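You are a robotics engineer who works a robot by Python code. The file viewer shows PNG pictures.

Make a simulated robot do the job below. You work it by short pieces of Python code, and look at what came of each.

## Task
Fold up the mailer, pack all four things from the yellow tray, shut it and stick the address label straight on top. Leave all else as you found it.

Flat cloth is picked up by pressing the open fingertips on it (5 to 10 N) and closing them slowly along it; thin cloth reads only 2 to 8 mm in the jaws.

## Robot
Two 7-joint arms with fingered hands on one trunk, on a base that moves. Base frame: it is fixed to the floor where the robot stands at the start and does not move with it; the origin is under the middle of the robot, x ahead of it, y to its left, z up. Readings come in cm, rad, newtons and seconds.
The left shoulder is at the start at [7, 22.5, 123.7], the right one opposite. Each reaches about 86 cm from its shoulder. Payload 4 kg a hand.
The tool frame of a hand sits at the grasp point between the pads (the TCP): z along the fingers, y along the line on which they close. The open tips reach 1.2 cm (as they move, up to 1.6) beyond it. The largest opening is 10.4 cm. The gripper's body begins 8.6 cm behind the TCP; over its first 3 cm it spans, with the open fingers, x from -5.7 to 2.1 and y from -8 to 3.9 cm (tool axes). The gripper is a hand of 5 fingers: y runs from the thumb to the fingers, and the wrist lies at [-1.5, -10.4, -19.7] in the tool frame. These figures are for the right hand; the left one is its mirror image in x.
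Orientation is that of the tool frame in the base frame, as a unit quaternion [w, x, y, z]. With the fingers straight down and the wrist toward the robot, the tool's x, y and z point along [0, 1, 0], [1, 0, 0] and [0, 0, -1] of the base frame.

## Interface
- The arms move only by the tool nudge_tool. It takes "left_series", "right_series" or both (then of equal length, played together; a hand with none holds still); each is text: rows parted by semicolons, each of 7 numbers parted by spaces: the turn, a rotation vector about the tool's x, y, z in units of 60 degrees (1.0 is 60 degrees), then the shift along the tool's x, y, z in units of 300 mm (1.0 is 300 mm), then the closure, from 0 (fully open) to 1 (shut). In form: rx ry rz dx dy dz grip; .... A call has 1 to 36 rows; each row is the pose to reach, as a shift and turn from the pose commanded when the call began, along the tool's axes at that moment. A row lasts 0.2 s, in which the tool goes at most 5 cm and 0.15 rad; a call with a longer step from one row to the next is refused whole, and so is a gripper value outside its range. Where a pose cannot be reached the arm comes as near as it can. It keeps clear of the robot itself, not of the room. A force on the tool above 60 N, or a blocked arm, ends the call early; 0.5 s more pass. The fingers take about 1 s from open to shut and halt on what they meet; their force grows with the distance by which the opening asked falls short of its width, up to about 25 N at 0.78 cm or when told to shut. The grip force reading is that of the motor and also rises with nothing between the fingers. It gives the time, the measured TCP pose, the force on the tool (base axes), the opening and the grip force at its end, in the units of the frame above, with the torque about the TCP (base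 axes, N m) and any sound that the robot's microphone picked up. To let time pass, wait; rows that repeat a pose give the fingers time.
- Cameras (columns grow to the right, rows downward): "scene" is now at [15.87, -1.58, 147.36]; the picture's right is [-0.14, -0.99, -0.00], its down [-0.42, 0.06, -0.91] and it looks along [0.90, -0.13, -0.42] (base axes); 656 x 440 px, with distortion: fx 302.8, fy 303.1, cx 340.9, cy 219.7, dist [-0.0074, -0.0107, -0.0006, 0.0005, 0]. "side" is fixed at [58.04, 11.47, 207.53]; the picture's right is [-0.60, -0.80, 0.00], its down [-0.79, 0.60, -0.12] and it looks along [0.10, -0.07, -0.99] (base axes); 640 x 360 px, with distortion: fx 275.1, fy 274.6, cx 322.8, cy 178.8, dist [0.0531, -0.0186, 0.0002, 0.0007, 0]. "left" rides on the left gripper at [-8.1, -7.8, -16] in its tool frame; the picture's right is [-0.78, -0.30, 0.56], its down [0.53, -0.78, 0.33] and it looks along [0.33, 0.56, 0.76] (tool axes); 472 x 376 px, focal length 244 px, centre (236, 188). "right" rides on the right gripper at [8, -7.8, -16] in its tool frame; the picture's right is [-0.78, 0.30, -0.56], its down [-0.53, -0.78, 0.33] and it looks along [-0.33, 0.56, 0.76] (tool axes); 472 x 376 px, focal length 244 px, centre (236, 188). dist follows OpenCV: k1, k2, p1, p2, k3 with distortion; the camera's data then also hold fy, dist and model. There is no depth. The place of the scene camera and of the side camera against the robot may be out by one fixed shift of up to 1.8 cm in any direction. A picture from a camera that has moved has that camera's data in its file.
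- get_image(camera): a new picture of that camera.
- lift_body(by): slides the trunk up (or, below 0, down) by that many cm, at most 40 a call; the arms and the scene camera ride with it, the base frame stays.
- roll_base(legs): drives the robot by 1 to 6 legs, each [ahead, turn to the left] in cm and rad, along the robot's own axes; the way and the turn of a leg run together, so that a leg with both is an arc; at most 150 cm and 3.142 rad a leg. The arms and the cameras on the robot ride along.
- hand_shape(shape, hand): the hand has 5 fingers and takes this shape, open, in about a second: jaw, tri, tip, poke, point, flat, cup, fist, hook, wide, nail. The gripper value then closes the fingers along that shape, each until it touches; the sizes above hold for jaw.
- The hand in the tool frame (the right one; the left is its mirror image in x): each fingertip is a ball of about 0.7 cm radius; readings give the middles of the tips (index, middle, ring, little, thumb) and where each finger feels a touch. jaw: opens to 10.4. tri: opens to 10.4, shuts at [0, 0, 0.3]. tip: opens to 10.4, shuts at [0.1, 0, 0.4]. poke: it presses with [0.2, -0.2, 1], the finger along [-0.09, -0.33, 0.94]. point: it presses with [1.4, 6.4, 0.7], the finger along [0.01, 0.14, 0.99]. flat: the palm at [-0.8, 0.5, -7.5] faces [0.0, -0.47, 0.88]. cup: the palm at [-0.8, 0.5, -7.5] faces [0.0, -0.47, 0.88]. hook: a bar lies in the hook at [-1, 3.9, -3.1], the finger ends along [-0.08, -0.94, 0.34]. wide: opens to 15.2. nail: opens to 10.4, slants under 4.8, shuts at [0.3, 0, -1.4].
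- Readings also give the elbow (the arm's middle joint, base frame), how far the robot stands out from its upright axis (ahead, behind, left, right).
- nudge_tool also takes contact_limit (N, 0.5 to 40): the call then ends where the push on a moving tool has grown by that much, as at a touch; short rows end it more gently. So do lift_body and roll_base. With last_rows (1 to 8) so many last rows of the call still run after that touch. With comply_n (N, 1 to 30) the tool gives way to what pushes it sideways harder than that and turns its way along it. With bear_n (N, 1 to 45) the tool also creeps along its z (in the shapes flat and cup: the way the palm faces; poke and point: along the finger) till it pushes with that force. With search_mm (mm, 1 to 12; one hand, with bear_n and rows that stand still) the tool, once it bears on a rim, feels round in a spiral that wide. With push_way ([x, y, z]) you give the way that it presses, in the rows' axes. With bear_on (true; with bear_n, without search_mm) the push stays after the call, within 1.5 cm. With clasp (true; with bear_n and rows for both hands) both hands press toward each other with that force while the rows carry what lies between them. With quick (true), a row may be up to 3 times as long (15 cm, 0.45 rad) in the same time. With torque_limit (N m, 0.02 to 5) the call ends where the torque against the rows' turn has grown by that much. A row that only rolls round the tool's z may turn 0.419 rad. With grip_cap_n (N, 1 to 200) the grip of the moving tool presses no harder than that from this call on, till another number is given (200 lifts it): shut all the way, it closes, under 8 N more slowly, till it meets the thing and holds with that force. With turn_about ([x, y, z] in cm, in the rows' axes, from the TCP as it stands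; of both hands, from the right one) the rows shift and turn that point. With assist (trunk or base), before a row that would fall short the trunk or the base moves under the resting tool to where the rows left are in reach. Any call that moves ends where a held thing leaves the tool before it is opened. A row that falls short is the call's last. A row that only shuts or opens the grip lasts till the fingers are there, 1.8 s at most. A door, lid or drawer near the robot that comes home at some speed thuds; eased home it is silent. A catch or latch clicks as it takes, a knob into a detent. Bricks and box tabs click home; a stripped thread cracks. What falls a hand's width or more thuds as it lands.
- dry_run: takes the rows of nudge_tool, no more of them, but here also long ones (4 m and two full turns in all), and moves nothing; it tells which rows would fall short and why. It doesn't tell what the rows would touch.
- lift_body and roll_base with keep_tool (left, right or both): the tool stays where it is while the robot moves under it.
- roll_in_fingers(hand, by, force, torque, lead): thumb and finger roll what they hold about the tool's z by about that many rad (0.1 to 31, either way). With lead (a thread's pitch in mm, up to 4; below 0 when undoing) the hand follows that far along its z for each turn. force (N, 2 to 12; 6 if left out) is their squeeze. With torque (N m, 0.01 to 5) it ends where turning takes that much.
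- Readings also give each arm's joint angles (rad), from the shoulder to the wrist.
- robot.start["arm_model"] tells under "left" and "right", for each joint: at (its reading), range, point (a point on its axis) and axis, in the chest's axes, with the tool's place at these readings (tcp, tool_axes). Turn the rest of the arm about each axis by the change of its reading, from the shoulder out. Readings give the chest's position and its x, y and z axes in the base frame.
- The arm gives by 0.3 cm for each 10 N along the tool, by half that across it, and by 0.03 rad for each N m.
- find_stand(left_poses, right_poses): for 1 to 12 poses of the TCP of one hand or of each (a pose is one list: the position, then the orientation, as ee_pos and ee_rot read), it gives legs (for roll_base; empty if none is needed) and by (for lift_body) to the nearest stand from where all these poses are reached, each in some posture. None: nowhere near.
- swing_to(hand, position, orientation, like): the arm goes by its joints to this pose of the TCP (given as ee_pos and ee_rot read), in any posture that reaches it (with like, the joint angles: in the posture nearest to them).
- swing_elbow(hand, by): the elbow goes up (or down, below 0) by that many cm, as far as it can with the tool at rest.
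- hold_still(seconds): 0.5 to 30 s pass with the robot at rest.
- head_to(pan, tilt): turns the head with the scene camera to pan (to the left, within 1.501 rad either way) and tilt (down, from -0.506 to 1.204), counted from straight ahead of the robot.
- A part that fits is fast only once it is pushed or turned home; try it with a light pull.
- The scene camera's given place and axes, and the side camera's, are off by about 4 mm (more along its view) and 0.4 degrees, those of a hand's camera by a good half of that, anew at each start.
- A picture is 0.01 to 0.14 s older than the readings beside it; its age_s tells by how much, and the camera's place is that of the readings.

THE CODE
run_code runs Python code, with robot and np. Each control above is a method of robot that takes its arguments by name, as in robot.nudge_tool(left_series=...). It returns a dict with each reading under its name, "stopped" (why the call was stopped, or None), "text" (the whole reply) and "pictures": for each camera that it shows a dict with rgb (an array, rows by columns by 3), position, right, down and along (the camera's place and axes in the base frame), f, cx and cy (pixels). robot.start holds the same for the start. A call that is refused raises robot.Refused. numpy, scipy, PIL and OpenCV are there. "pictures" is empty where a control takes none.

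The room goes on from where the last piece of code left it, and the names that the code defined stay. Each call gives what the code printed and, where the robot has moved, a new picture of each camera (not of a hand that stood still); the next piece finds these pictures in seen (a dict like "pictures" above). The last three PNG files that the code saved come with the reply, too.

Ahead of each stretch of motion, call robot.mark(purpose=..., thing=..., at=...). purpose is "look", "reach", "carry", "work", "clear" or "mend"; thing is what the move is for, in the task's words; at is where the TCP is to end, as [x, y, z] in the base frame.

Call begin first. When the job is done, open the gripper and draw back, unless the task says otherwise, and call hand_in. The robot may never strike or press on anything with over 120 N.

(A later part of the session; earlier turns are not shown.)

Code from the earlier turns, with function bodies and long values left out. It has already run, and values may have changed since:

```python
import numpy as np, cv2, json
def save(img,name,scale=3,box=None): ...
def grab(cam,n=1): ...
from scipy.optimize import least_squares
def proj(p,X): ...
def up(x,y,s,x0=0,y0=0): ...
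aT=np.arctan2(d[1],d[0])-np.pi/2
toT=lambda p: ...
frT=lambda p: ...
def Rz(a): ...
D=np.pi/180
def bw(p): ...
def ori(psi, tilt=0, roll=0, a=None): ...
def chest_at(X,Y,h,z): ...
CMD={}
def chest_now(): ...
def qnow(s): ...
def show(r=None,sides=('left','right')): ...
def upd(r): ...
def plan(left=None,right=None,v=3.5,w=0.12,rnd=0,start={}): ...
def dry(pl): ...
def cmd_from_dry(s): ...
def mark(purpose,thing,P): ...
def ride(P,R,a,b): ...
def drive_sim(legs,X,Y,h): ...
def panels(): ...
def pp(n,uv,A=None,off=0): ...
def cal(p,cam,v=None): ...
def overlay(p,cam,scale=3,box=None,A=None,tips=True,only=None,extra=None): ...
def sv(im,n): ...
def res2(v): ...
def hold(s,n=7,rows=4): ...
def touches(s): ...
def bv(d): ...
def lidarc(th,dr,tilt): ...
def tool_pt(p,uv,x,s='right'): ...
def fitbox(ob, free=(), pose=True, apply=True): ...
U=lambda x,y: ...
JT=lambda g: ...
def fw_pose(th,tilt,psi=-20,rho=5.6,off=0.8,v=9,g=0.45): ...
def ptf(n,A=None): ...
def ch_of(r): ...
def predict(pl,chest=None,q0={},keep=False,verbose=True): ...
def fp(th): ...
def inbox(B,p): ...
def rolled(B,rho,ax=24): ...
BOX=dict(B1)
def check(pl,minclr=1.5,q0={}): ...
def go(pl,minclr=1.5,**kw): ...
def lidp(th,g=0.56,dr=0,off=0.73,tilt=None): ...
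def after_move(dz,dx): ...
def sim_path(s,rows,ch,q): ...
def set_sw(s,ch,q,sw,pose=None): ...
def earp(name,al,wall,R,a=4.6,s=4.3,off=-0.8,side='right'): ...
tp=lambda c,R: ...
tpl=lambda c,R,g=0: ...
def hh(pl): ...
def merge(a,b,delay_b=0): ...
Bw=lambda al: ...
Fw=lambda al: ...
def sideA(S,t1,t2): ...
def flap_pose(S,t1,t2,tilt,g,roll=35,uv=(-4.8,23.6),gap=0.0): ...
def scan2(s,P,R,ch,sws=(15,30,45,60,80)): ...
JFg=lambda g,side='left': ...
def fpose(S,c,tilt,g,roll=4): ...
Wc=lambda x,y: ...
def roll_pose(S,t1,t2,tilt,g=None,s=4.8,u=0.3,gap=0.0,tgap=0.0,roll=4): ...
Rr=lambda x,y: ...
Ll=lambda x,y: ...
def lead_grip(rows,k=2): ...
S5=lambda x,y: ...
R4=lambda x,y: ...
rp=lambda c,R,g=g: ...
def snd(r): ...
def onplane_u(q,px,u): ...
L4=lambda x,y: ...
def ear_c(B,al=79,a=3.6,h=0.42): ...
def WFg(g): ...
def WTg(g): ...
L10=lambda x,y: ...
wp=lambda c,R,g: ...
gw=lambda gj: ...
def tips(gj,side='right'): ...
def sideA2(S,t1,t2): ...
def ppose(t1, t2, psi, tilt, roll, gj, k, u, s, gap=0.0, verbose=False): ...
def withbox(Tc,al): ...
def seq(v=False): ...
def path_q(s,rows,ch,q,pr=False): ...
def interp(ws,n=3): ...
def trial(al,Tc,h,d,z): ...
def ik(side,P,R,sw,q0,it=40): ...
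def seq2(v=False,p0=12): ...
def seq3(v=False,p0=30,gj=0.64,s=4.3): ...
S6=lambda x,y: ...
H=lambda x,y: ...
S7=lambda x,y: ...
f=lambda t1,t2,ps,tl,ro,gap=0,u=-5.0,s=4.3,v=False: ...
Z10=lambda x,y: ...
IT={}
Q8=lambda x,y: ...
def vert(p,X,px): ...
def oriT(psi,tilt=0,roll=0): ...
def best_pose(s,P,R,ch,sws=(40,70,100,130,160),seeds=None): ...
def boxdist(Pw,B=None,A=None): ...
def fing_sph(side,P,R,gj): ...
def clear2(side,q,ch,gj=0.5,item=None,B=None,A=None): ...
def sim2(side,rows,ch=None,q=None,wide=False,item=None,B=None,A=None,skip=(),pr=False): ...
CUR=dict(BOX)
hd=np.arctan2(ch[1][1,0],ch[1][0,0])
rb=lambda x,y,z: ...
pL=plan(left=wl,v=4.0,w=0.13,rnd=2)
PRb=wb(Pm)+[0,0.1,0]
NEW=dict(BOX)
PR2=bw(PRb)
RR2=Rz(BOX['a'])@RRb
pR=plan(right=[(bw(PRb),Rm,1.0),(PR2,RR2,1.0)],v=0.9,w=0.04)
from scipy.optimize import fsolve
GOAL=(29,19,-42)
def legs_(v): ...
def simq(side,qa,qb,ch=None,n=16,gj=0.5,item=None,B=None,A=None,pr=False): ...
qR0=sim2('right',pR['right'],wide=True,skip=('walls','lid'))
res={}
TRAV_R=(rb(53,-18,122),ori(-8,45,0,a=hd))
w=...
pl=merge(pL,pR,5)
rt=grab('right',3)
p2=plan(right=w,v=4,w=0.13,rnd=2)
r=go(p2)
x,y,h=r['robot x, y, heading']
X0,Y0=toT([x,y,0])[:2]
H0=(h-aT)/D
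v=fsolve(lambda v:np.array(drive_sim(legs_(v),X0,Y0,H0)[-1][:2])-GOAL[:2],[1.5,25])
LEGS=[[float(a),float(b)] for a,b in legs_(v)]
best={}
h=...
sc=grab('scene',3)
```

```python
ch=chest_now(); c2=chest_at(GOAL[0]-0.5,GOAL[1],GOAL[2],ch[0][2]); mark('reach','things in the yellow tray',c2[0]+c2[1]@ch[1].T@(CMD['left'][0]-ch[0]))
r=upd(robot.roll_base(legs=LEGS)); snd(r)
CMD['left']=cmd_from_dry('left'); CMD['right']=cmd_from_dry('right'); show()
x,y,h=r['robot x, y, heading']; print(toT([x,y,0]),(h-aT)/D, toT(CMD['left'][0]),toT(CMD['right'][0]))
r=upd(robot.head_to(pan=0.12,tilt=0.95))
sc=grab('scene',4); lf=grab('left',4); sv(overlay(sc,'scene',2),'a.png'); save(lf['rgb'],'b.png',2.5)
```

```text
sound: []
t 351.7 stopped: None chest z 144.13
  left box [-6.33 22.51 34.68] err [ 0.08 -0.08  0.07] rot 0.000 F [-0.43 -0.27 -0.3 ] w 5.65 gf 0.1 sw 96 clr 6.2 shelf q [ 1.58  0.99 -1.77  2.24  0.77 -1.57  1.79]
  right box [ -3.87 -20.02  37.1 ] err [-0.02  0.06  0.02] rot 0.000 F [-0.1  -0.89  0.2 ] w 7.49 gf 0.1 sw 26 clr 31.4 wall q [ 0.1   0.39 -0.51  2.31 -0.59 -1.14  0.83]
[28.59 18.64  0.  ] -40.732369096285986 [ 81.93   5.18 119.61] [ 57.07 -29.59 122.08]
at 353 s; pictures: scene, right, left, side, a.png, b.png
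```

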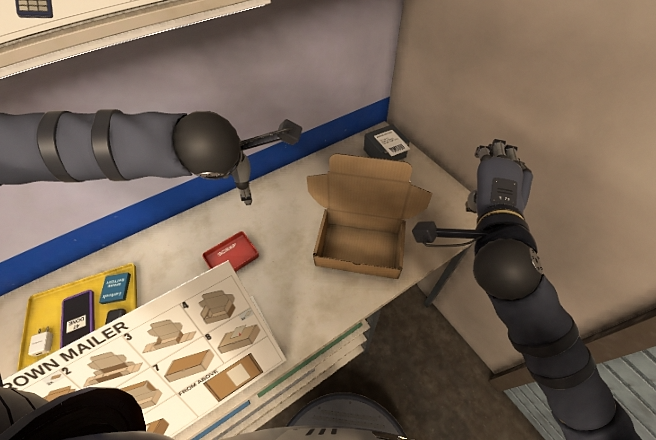

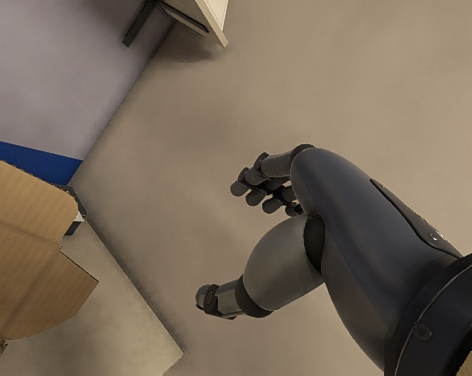

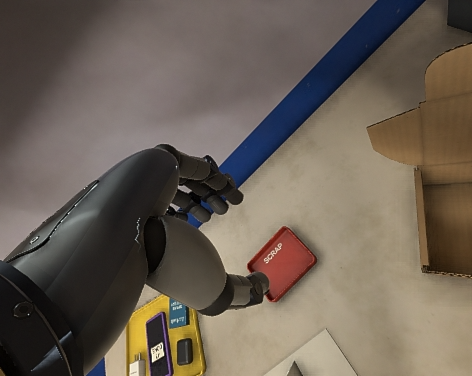

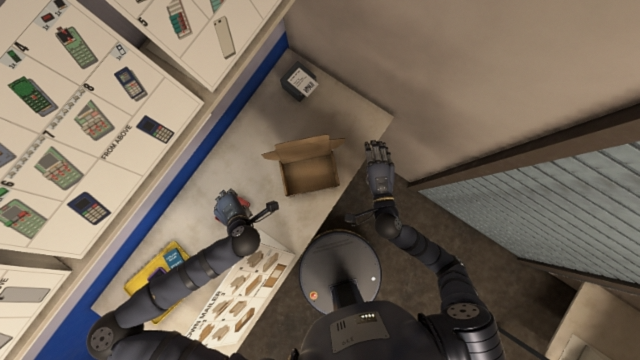

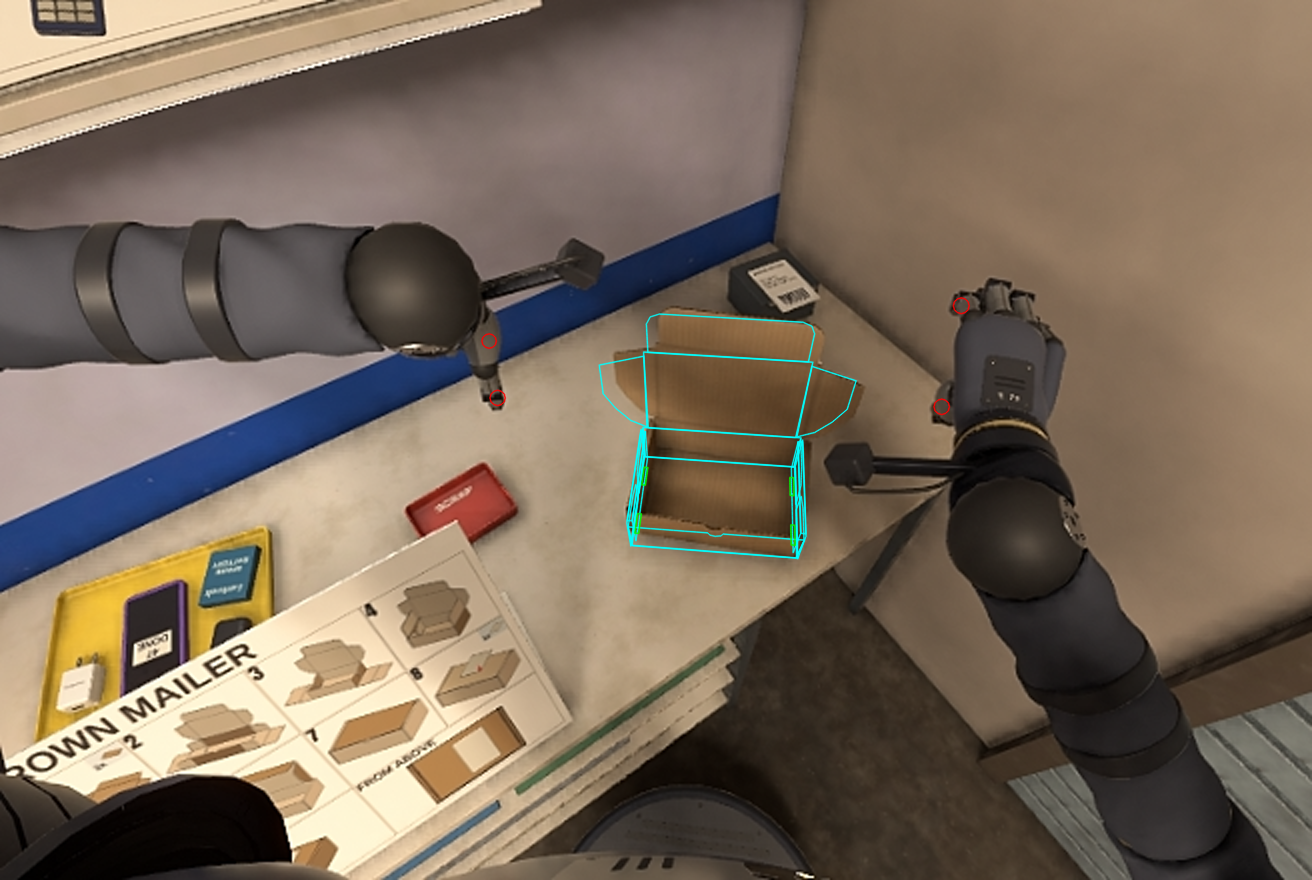

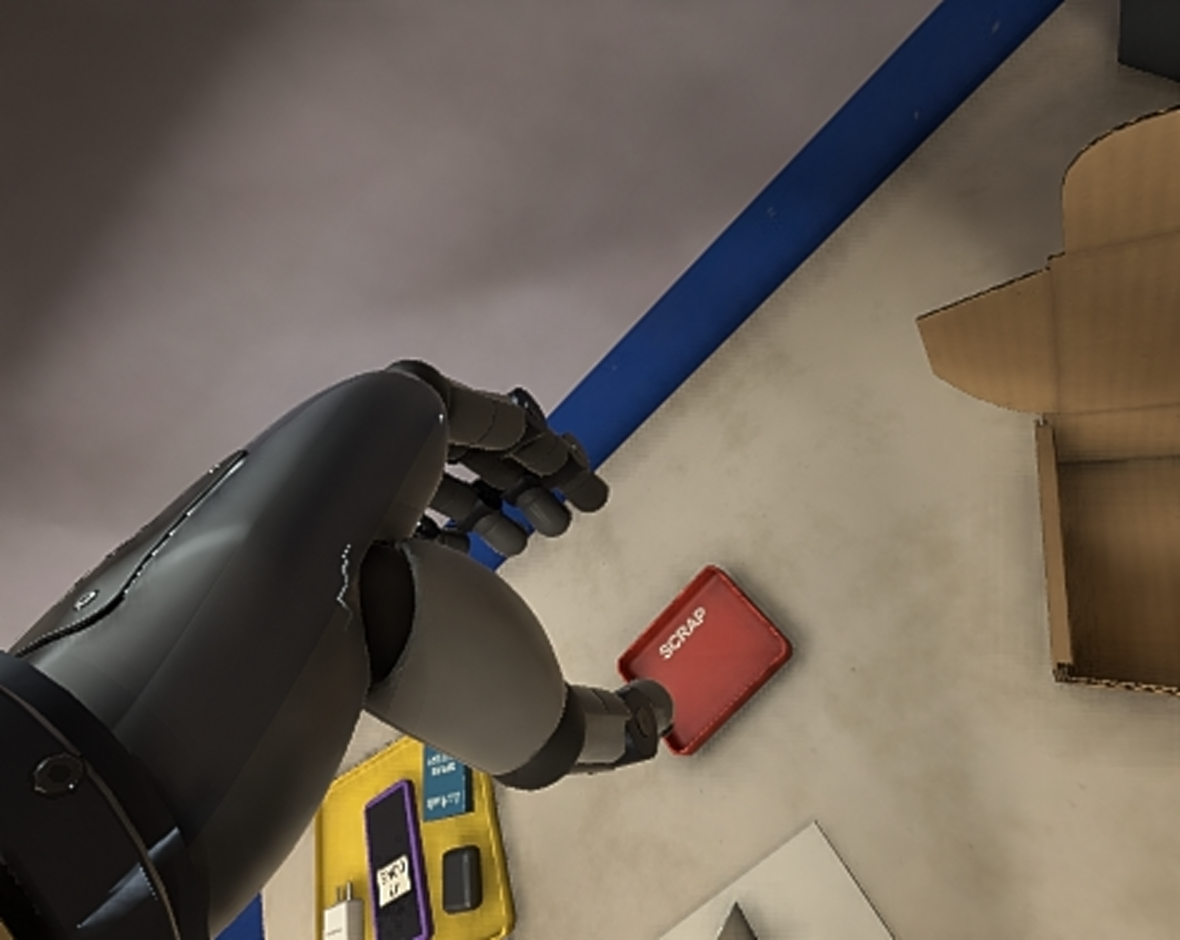

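```python
sc=grab('scene',10); lf=grab('left',8); sd=grab('side',10)
save(sc['rgb'],'a.png',8,(295,145,445,290)); save(sc['rgb'],'b.png',8,(10,250,150,380)); save(lf['rgb'],'c.png',10,(115,285,220,376))
```

```text
at 353 s; pictures: a.png, b.png, c.png
```

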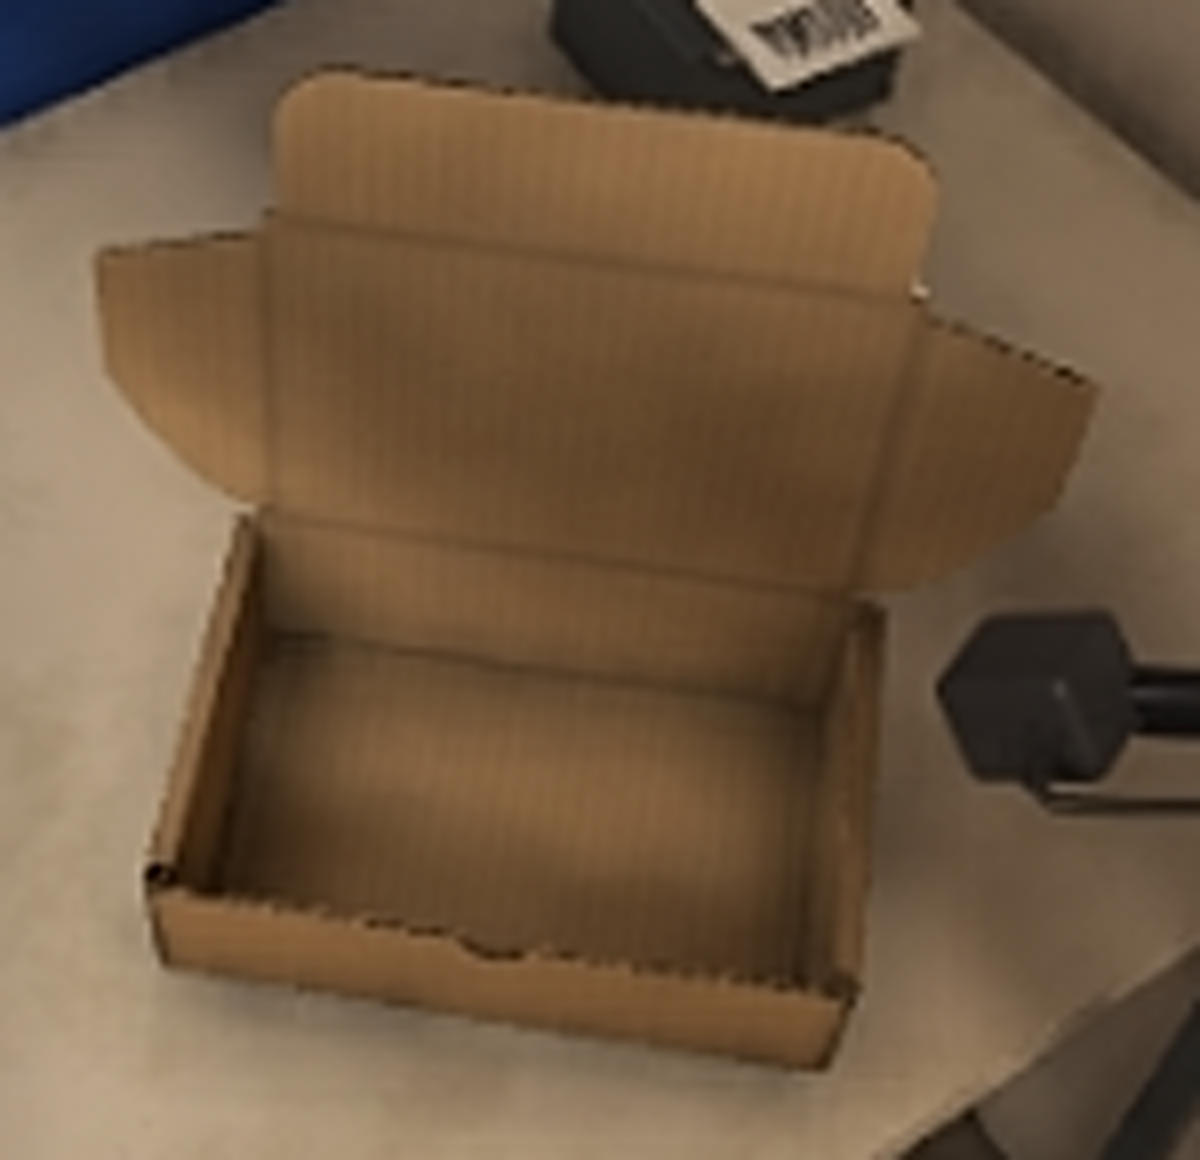

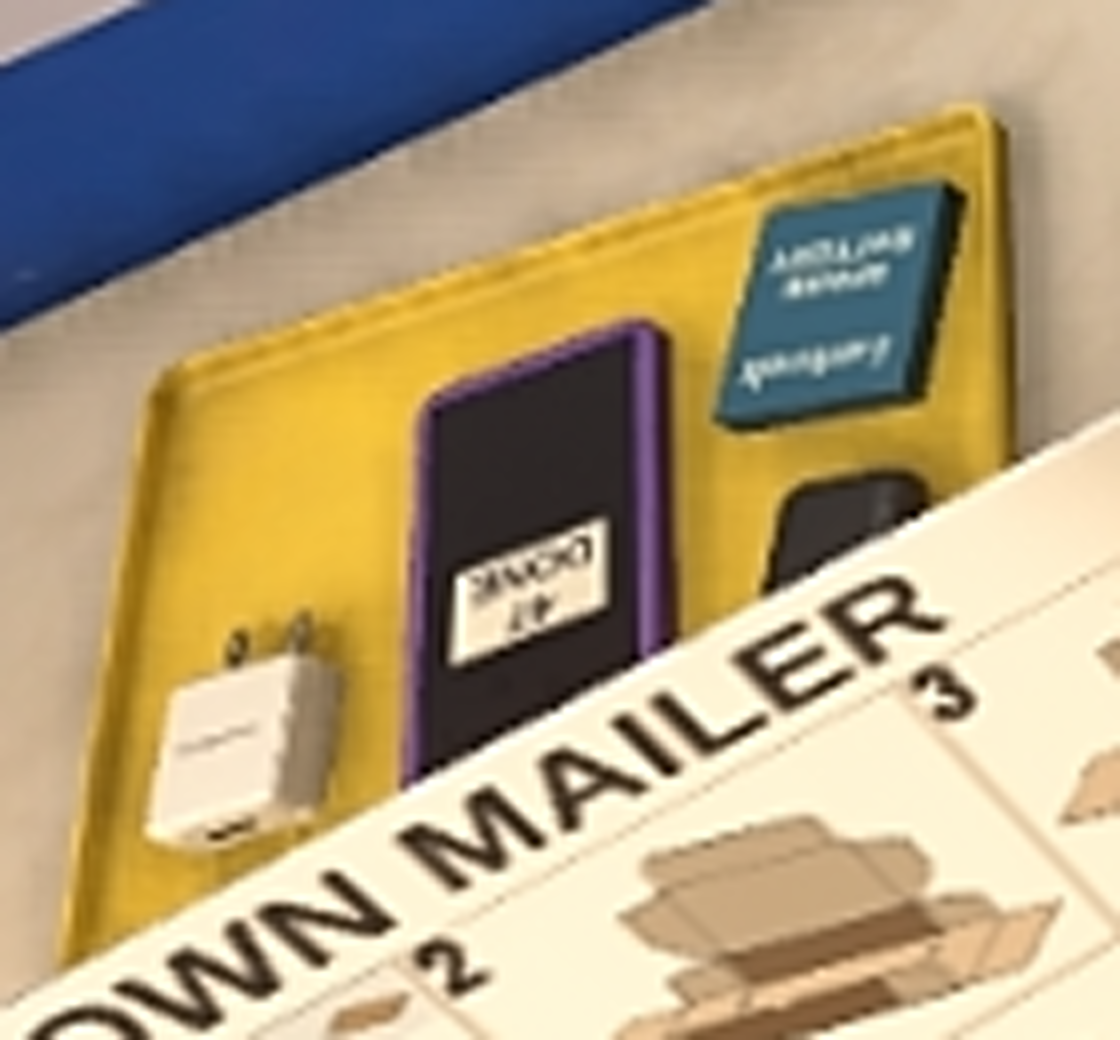

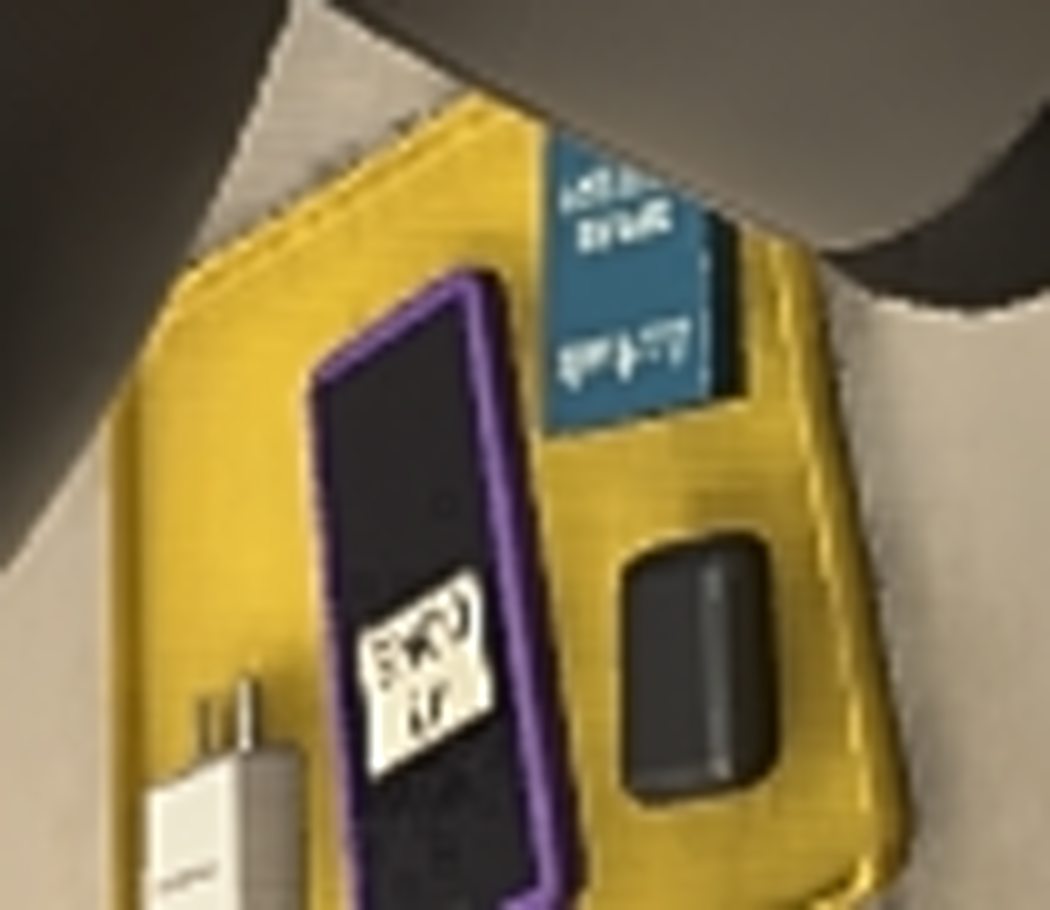

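```python
A8=lambda x,y:up(x,y,8,295,145); B8=lambda x,y:up(x,y,8,10,250); C10=lambda x,y:up(x,y,10,115,285)
ob=[(sc,'scene','base',(-7.5,11.6),A8(165,967)),(sc,'scene','base',(-7.5,-11.6),A8(828,1068)),(sc,'scene','F',(-13.2,0),A8(495,957)),(sc,'scene','dL',(26,16.45),A8(97,255)),(sc,'scene','dR',(26,-16.45),A8(1100,385)),(sc,'scene','F',(-14.2,11.3),A8(152,885)),(sc,'scene','F',(-14.2,-11.3),A8(852,997)),(sc,'scene','base',(7.25,10.65),A8(262,632)),(sc,'scene','base',(7.25,-10.65),A8(828,707)),
(lf,'left','dL',(26,16.45),H(918,320)),(lf,'left','oL',(-7.5,18.45),H(1053,672)),(lf,'left','B',(14.25,11.3),H(1041,420))]
fitbox(ob,free=('F','B'))
def cub(v,z0=85.3):
    x,y,a,L,W,Hh=v; c={}
    for n,(sx,sy) in dict(FL=(1,1),FR=(1,-1),NL=(-1,1),NR=(-1,-1)).items():
        p=np.array([x,y,0])+Rz(a*D)@[sx*L/2,sy*W/2,0]; c[n]=frT(p+[0,0,z0+Hh]); c['b'+n]=frT(p+[0,0,z0])
    return c
def fitit(v0,ob,w=None):
    def f(v):
        c=cub(v); return np.r_[np.concatenate([(proj(cal(p,cam),c[n])[0]-px) for p,cam,n,px in ob]),(np.array(w or [0.01]*6)*(v-v0))]
    s_=least_squares(f,v0,loss='soft_l1'); print(np.round(s_.x,2),'res',np.round(s_.fun[:2*len(ob)].reshape(-1,2),1).tolist()); return s_.x
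def cubx(v):
    c=cub(v); return [[c['FL'],c['FR'],c['NR'],c['NL']],[c['bFL'],c['bFR'],c['bNR'],c['bNL']]]
sd0=dict(sd)
S_=lambda n,x,y:(sc,'scene',n,B8(x,y)); L_=lambda n,x,y:(lf,'left',n,C10(x,y)); D_=lambda n,x,y:(sd,'side',n,Z10(x,y))
IT['teal']=fitit(np.array([100,44,-23,7.3,5.9,1.5]),[S_('FL',765,207),S_('FR',947,180),S_('NL',714,420),S_('NR',905,395),S_('bFR',965,195),S_('bNR',922,402),S_('bNL',733,432),L_('NL',545,437),L_('NR',708,398),L_('bNR',745,395),D_('FR',610,182),D_('FL',482,260),D_('NL',568,412),D_('NR',695,332)])
IT['phone']=fitit(np.array([96.9,54.4,-8.6,14.5,7.3,1.1]),[S_('FL',418,395),S_('FR',652,312),S_('bFR',672,330),L_('FL',308,368),L_('FR',478,262),L_('bFR',500,270),D_('FR',452,364),D_('FL',318,495),D_('NL',560,742),D_('NR',694,603)])
IT['charger']=fitit(np.array([95,62.7,-10,4.5,3.8,2.5]),[S_('FL',168,687),S_('FR',293,652),S_('NL',146,830),S_('NR',273,800),S_('bFR',338,665),S_('bNR',320,815),L_('FL',146,793),L_('FR',240,757),L_('bFR',302,750),D_('FR',388,690),D_('FL',318,765),D_('NL',390,845),D_('NR',462,772)])
IT['buds']=np.array([90.9,45.9,-23,4.9,4.2,1.9])
ex=sum([cubx(IT[k]) for k in('teal','phone','charger','buds')],[])
sv(overlay(sc,'scene',8,(10,250,150,380),only=[],extra=ex,tips=False),'a.png'); sv(overlay(lf,'left',10,(115,285,220,376),only=[],extra=ex,tips=False),'b.png'); sv(overlay(sd,'side',10,(115,230,225,335),only=[],extra=ex,tips=False),'c.png')
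```

```text
centre [74.86  7.21] T [ 73.18 -17.36] ang T -44.32 shift [ 0.97 -0.42] {'F': np.float64(85.5), 'B': np.float64(85.7)} res [[-0.3, 0.0], [-0.6, 0.8], [-0.2, -0.4], [-1.0, -0.5], [0.2, -0.1], [0.2, 0.3], [-1.0, 0.0], [1.3, -0.2], [-0.3, 0.6], [-1.6, 0.3], [2.4, -0.1], [0.7, -1.0]]
[100.28  44.35 -23.06   7.54   5.99   1.11] res [[-0.0, 0.3], [-0.1, -0.1], [-0.4, -0.1], [-0.5, -1.0], [-0.1, -0.2], [-0.2, -0.3], [-0.0, -0.1], [-0.0, -0.1], [0.4, 0.3], [-0.1, 0.4], [0.3, -0.4], [0.3, -0.2], [0.5, 0.1], [0.5, -0.1]]
[96.85 54.51 -9.76 14.37  7.26  0.87] res [[0.1, 0.1], [-0.0, -0.0], [-0.4, -1.0], [-0.2, 0.6], [-0.2, 0.2], [0.2, -0.6], [0.6, -0.1], [0.6, -0.0], [-0.1, 0.0], [-0.3, 0.4]]
[ 95.05  63.07 -13.91   4.49   3.67   1.92] res [[-0.1, 0.4], [-0.1, -0.1], [-0.5, 0.8], [-0.4, -0.6], [0.3, 0.5], [-0.1, -0.6], [0.3, -0.0], [-0.4, -0.2], [-0.2, -0.6], [0.9, 0.1], [0.6, -0.9], [0.2, -0.3], [0.3, 0.4]]
at 353 s; pictures: a.png, b.png, c.png
```

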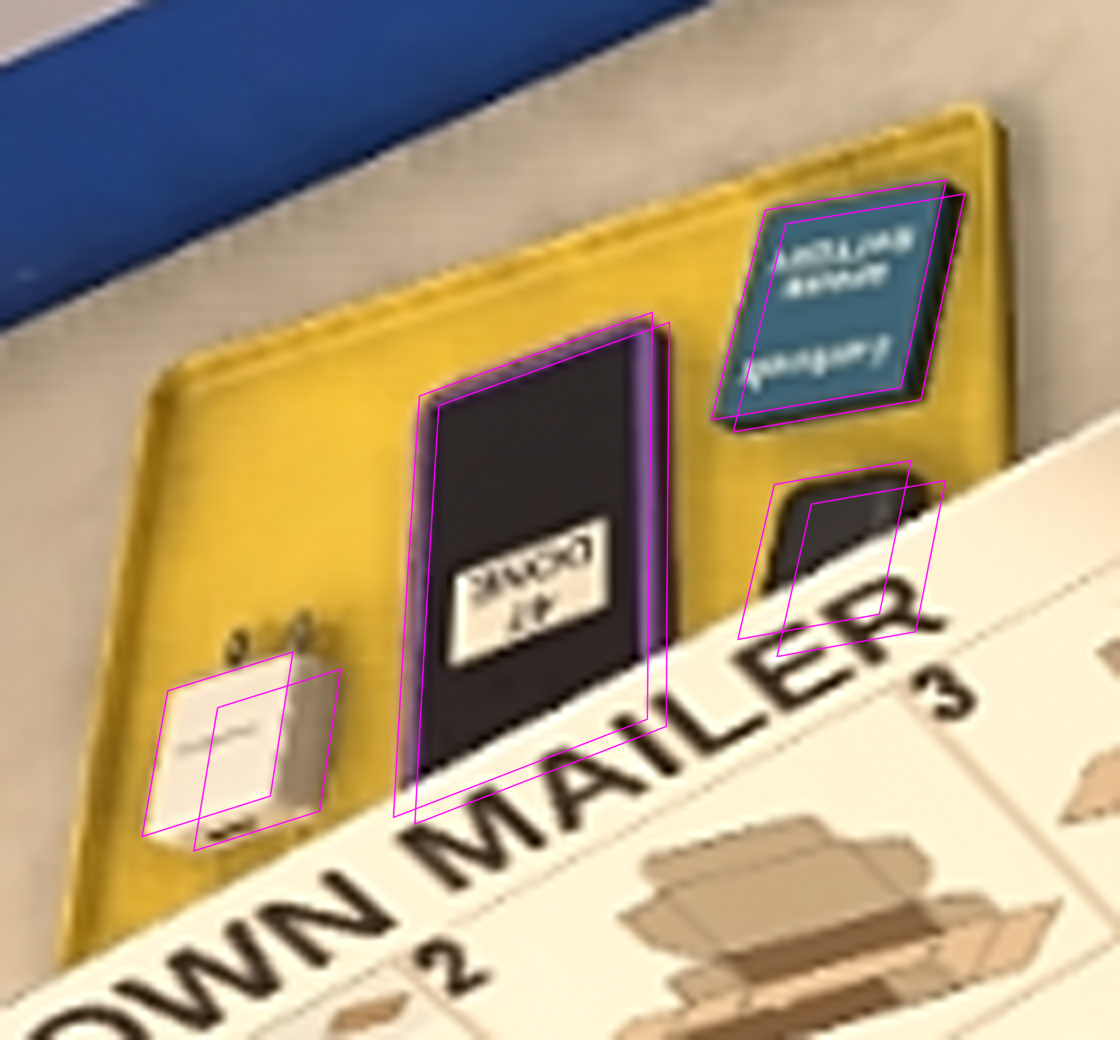

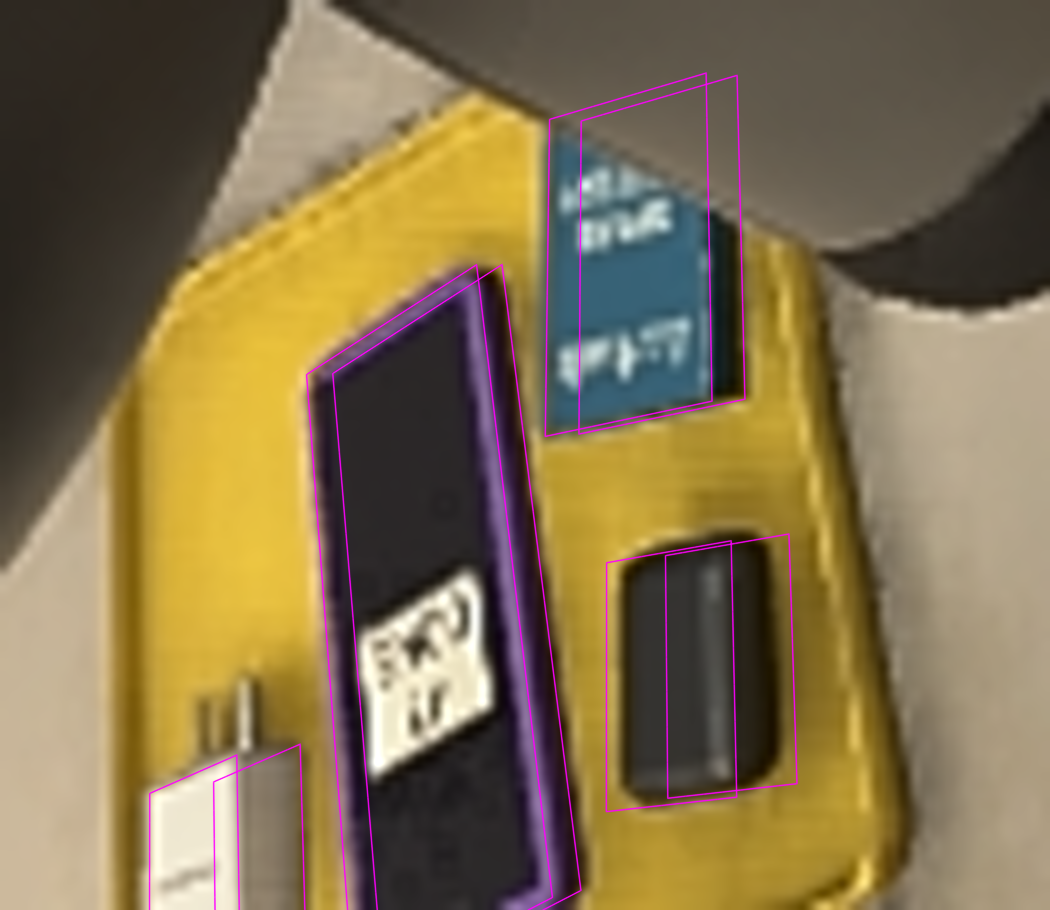

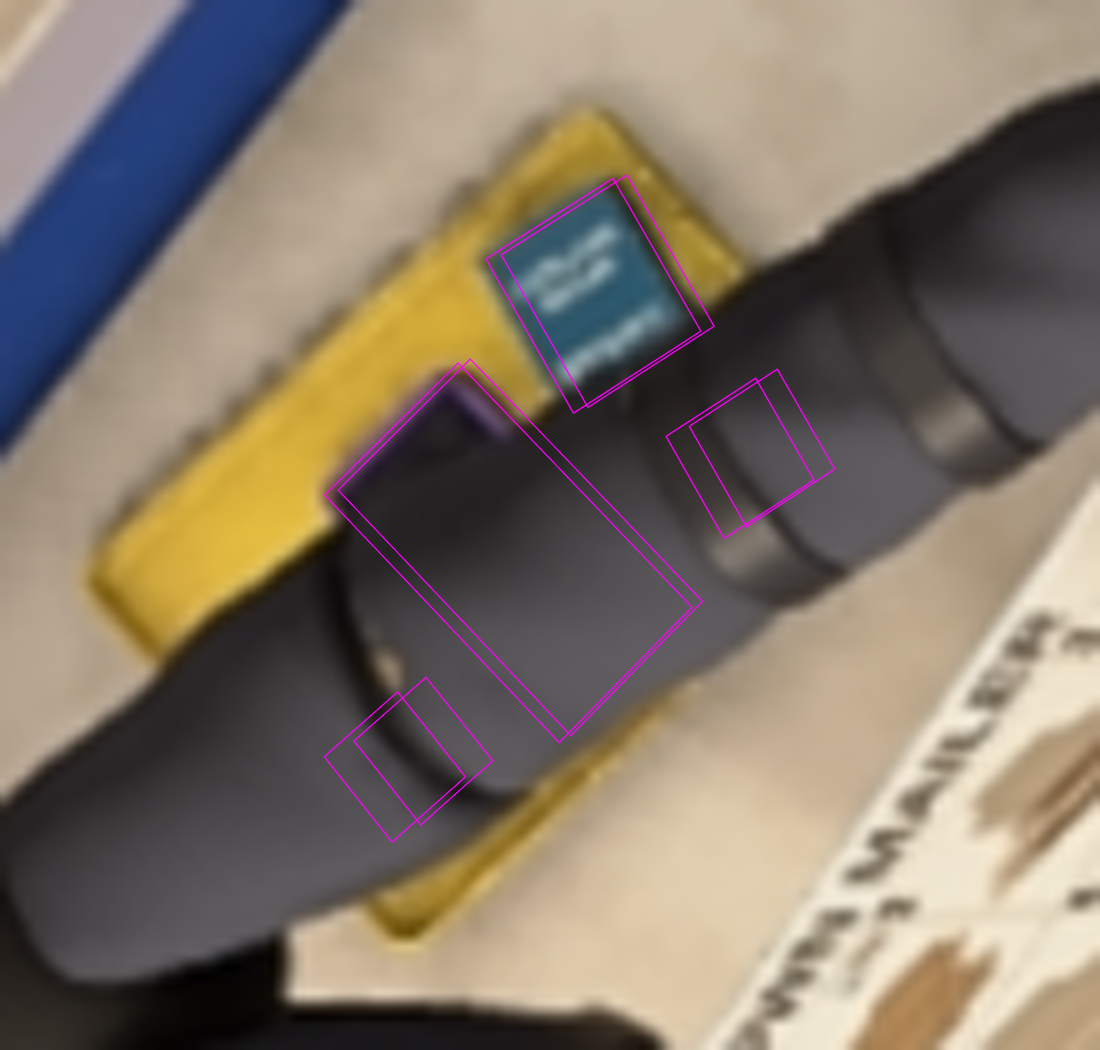

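```python
IT['buds']=np.array([90.95,45.85,-23,4.85,4.0,1.9])
def gpose(k,off=0,z=None,tilt=1.5,roll=-1):
    x,y,a,L,W,Hh=IT[k]; p=np.array([x,y,0])+Rz(a*D)@[off,0,0]; p[2]=z
    return frT(p),oriT(a+90,tilt,roll)
G={'buds':gpose('buds',0.3,86.7),'phone':gpose('phone',0.5,86.45),'charger':gpose('charger',0.3,86.7),'teal':gpose('teal',-1.0,86.45)}
M1=(frT([91,29,102]),oriT(45,0)); M2=(frT([83,6,104]),oriT(0,0))
Zv=np.array([0,0,1.])
def to_item(k,g,h=8): P,R=G[k]; return [(P+Zv*(h+5)+frT([-1,-5,0]),R,g),(P+Zv*h,R,g)]
def to_box(u,v,z,g): R=ori(0,1.5,-1); return [M1+(g,),M2+(g,),(bw([u-1.5,v+1.5,17]),R,g),(bw([u,v,10.5]),R,g),(bw([u,v,z]),R,g)]
q=qnow('left')
for sw0 in (None,125,140):
    print('--- start swivel',sw0)
    q=qnow('left') if sw0 is None else set_sw('left',chest_now(),qnow('left'),sw0)
    st=(CMD['left'][0],CMD['left'][1],0.45)
    for k,(u,v,z) in [('buds',(0.5,-7.5,1.65)),('phone',(0.3,2.5,1.4)),('charger',(0.3,-1.5,2.5)),('teal',(0.3,4.5,2.3))]:
        w=([(frT([88,24,110]),oriT(35,0),0.45)] if k=='buds' else [(st[0]+Zv*9,None,0.45),(bw([-1.5,v+2,17]),None,0.45),M2+(0.45,),M1+(0.45,)])+to_item(k,0.45)+[G[k]+(0.45,)]
        p=plan(left=w,start={'left':st},v=4.5,w=0.14,rnd=3); print(k); q=sim2('left',p['left'],q=q,skip=('walls',)); st=p['left'][-1]
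        p=plan(left=to_item(k,0.45)[::-1]+to_box(u,v,z,0.45),start={'left':st},v=4.5,w=0.14,rnd=3); q=sim2('left',p['left'],q=q); st=p['left'][-1]
```

```text
--- start swivel None
buds
 sim left 16 rows {'shelf': (6.4, 0, 5), 'board': (4.5, 15, 10)} jm (0.27, 4, 1) e 0.001 dq 0.13 sw 143 [ 0.91  1.16 -2.07  1.32  0.82 -0.96  2.72]
 sim left 24 rows {'shelf': (6.4, 12, 5), 'board': (3.9, 10, 15), 'red': (11.5, 7, 25), 'walls': (1.3, 23, 26), 'lid': (1.7, 22, 30)} jm (0.3, 7, 0) e 0.000 dq 0.17 sw 97 [ 0.99 -0.08 -2.03  0.82  0.45 -0.75  1.7 ]
phone
 sim left 26 rows {'back': (9.3, 24, 13), 'shelf': (6.4, 10, 5), 'board': (3.9, 12, 15), 'red': (11.5, 15, 25), 'lid': (1.7, 0, 30)} jm (0.36, 2, 0) e 0.000 dq 0.18 sw 151 [ 0.81  1.07 -2.04  0.81  1.3  -0.8   2.36]
 sim left 24 rows {'back': (9.3, 0, 13), 'shelf': (6.1, 14, 5), 'board': (4.0, 12, 15), 'red': (11.5, 9, 25), 'walls': (1.2, 23, 19), 'lid': (1.9, 22, 30)} jm (0.5, 3, 23) e 0.000 dq 0.18 sw 105 [ 1.05  0.18 -2.07  1.06  0.35 -0.71  1.78]
charger
 sim left 26 rows {'shelf': (6.2, 8, 5), 'board': (4.0, 10, 15), 'red': (11.5, 13, 25), 'lid': (1.9, 0, 30)} jm (0.32, 3, 24) e 0.000 dq 0.20 sw 170 [ 0.76  1.14 -2.23  0.77  1.43 -0.54  2.28]
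 sim left 26 rows {'shelf': (5.8, 16, 5), 'board': (4.0, 14, 15), 'red': (11.5, 11, 25), 'walls': (1.5, 25, 30), 'lid': (2.0, 24, 30)} jm (0.29, 3, 1) e 0.001 dq 0.20 sw 106 [ 1.09  0.08 -2.13  1.04  0.42 -0.75  1.82]
teal
 sim left 23 rows {'back': (9.7, 22, 13), 'shelf': (5.8, 9, 5), 'board': (3.9, 11, 15), 'red': (11.5, 14, 25), 'lid': (2.0, 0, 30)} jm (0.43, 3, 21) e 0.000 dq 0.16 sw 145 [ 0.96  1.   -2.13  0.94  1.1  -0.84  2.43]
 sim left 22 rows {'back': (9.7, 1, 13), 'shelf': (5.7, 12, 5), 'board': (3.9, 10, 15), 'red': (11.5, 7, 25), 'walls': (0.4, 21, 32), 'lid': (2.0, 20, 30)} jm (0.42, 3, 21) e 0.000 dq 0.16 sw 111 [ 1.11  0.22 -2.15  1.13  0.36 -0.69  1.85]
--- start swivel 125
buds
 sim left 16 rows {'shelf': (7.4, 3, 5), 'board': (5.3, 15, 10)} jm (0.01, 3, 12) e 0.001 dq 0.15 sw 159 [ 1.18  1.05 -2.53  1.32  0.94 -0.83  2.86]
 sim left 24 rows {'shelf': (5.5, 11, 5), 'board': (3.9, 10, 15), 'red': (11.5, 7, 25), 'walls': (1.3, 23, 26), 'lid': (1.7, 22, 30)} jm (0.01, 3, 1) e 0.000 dq 0.17 sw 118 [ 1.11 -0.16 -2.35  0.82  0.63 -0.68  1.89]
phone
 sim left 26 rows {'back': (9.3, 25, 13), 'shelf': (5.5, 11, 5), 'board': (3.9, 12, 15), 'red': (11.5, 15, 25), 'lid': (1.7, 0, 30)} jm (0.04, 3, 22) e 0.000 dq 0.19 sw 168 [ 0.98  1.   -2.46  0.81  1.54 -0.68  2.39]
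 sim left 24 rows {'back': (9.3, 0, 13), 'shelf': (5.5, 12, 5), 'board': (4.0, 12, 15), 'red': (11.5, 9, 25), 'walls': (1.2, 23, 19), 'lid': (1.9, 22, 30)} jm (0.01, 3, 4) e 0.000 dq 0.20 sw 125 [ 1.19  0.07 -2.39  1.06  0.43 -0.64  2.06]
charger
 sim left 26 rows {'shelf': (5.5, 10, 5), 'board': (4.0, 10, 15), 'red': (11.5, 13, 25), 'lid': (1.9, 0, 30)} jm (0.01, 3, 22) e 0.001 dq 0.26 sw -180 [ 0.86  1.09 -2.49  0.77  1.58 -0.47  2.29]
 sim left 26 rows {'shelf': (5.5, 15, 5), 'board': (4.0, 14, 15), 'red': (11.5, 11, 25), 'walls': (1.5, 25, 30), 'lid': (2.0, 24, 30)} jm (0.01, 3, 2) e 0.001 dq 0.26 sw 118 [ 1.17  0.02 -2.32  1.04  0.49 -0.7   1.96]
teal
 sim left 23 rows {'back': (9.7, 22, 13), 'shelf': (5.5, 10, 5), 'board': (3.9, 11, 15), 'red': (11.5, 14, 25), 'lid': (2.0, 0, 30)} jm (0.16, 3, 20) e 0.000 dq 0.16 sw 155 [ 1.07  0.95 -2.38  0.94  1.23 -0.77  2.47]
 sim left 22 rows {'back': (9.7, 1, 13), 'shelf': (5.5, 11, 5), 'board': (3.9, 10, 15), 'red': (11.5, 7, 25), 'walls': (0.4, 21, 32), 'lid': (2.0, 20, 30)} jm (0.12, 3, 5) e 0.000 dq 0.16 sw 123 [ 1.2   0.15 -2.34  1.13  0.4  -0.65  2.02]
--- start swivel 140
buds
 sim left 16 rows {'shelf': (7.4, 3, 5), 'board': (5.3, 15, 10)} jm (0.01, 3, 13) e 0.001 dq 0.18 sw 159 [ 1.18  1.05 -2.53  1.32  0.94 -0.83  2.86]
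 sim left 24 rows {'shelf': (5.5, 11, 5), 'board': (3.9, 10, 15), 'red': (11.5, 7, 25), 'walls': (1.3, 23, 26), 'lid': (1.7, 22, 30)} jm (0.01, 3, 1) e 0.000 dq 0.17 sw 118 [ 1.11 -0.16 -2.35  0.82  0.63 -0.68  1.89]
phone
 sim left 26 rows {'back': (9.3, 25, 13), 'shelf': (5.5, 11, 5), 'board': (3.9, 12, 15), 'red': (11.5, 15, 25), 'lid': (1.7, 0, 30)} jm (0.04, 3, 22) e 0.000 dq 0.19 sw 168 [ 0.98  1.   -2.46  0.81  1.54 -0.68  2.39]
 sim left 24 rows {'back': (9.3, 0, 13), 'shelf': (5.5, 12, 5), 'board': (4.0, 12, 15), 'red': (11.5, 9, 25), 'walls': (1.2, 23, 19), 'lid': (1.9, 22, 30)} jm (0.01, 3, 4) e 0.000 dq 0.20 sw 125 [ 1.19  0.07 -2.39  1.06  0.43 -0.64  2.06]
charger
 sim left 26 rows {'shelf': (5.5, 10, 5), 'board': (4.0, 10, 15), 'red': (11.5, 13, 25), 'lid': (1.9, 0, 30)} jm (0.01, 3, 22) e 0.001 dq 0.26 sw -180 [ 0.86  1.09 -2.49  0.77  1.58 -0.47  2.29]
 sim left 26 rows {'shelf': (5.5, 15, 5), 'board': (4.0, 14, 15), 'red': (11.5, 11, 25), 'walls': (1.5, 25, 30), 'lid': (2.0, 24, 30)} jm (0.01, 3, 2) e 0.001 dq 0.26 sw 118 [ 1.17  0.02 -2.32  1.04  0.49 -0.7   1.96]
teal
 sim left 23 rows {'back': (9.7, 22, 13), 'shelf': (5.5, 10, 5), 'board': (3.9, 11, 15), 'red': (11.5, 14, 25), 'lid': (2.0, 0, 30)} jm (0.16, 3, 20) e 0.000 dq 0.16 sw 155 [ 1.07  0.95 -2.38  0.94  1.23 -0.77  2.47]
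 sim left 22 rows {'back': (9.7, 1, 13), 'shelf': (5.5, 11, 5), 'board': (3.9, 10, 15), 'red': (11.5, 7, 25), 'walls': (0.4, 21, 32), 'lid': (2.0, 20, 30)} jm (0.12, 3, 5) e 0.000 dq 0.16 sw 123 [ 1.2   0.15 -2.34  1.13  0.4  -0.65  2.02]
at 353 s; pictures: none, as the robot has not moved
```

```python
M1=(frT([92,29,102]),oriT(45,0)); M2=(frT([86,7,104]),oriT(2,0))
PARK_R=(frT([45,-38,112]),oriT(-42,35))
gb=0.47
pl=plan(left=[(frT([89,24,110]),oriT(35,0),gb)]+to_item('buds',gb,6.5),right=[PARK_R+(0.5,)],v=4.2,w=0.13,rnd=3)
sim2('left',pl['left']); sim2('right',pl['right'],wide=True); hh(pl)
mark('reach','earbud case',G['buds'][0])
r=go(pl); snd(r)
lf=grab('left',6); ex=sum([cubx(IT[k]) for k in('teal','phone','charger','buds')],[])
sv(overlay(lf,'left',2.5,only=[],extra=ex),'a.png'); save(lf['rgb'],'b.png',5,(150,130,390,330))
```

```text
sim left 15 rows {'shelf': (6.4, 0, 5), 'board': (6.2, 14, 11)} jm (0.27, 4, 0) e 0.001 dq 0.10 sw 134 [ 1.03  1.35 -2.03  1.55  0.79 -1.1   2.64]
 sim right 15 rows {} jm (0.2, 4, 3) e 0.001 dq 0.04 sw 65 [-0.33  0.87 -0.12  2.18 -0.25 -0.63  1.08]
 hand-hand (19.5, 0, (np.int64(5), np.int64(5)))
 pred left 15 rows clr (6.2, 'board', 14) jm (0.27, 4, 0) ikerr 0.001 sw 134
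 pred right 15 rows clr (21.3, 'wall', 14) jm (0.2, 4, 3) ikerr 0.001 sw 65
 dry: every row is in reach
t 356.4 stopped: None chest z 144.15
   left joints allow a turn about the tool's z of : [1.396, -1.745]
   right joints allow a turn about the tool's z of : [1.745, -0.873]
  left box [-31.12  57.66   8.24] err [ 0.05 -0.09  0.04] rot 0.007 F [-0.68 -0.43  0.1 ] w 5.53 gf 0.1 sw 134 clr 6.2 board q [ 1.    1.35 -2.    1.56  0.78 -1.1   2.63]
  right box [ -5.77 -34.34  26.95] err [-0.03  0.11 -0.05] rot 0.005 F [ 0.57 -0.73  0.2 ] w 7.49 gf 0.1 sw 64 clr 21.3 wall q [-0.33  0.86 -0.12  2.18 -0.25 -0.63  1.06]
   sound: []
at 356 s; pictures: scene, right, left, side, a.png, b.png
```

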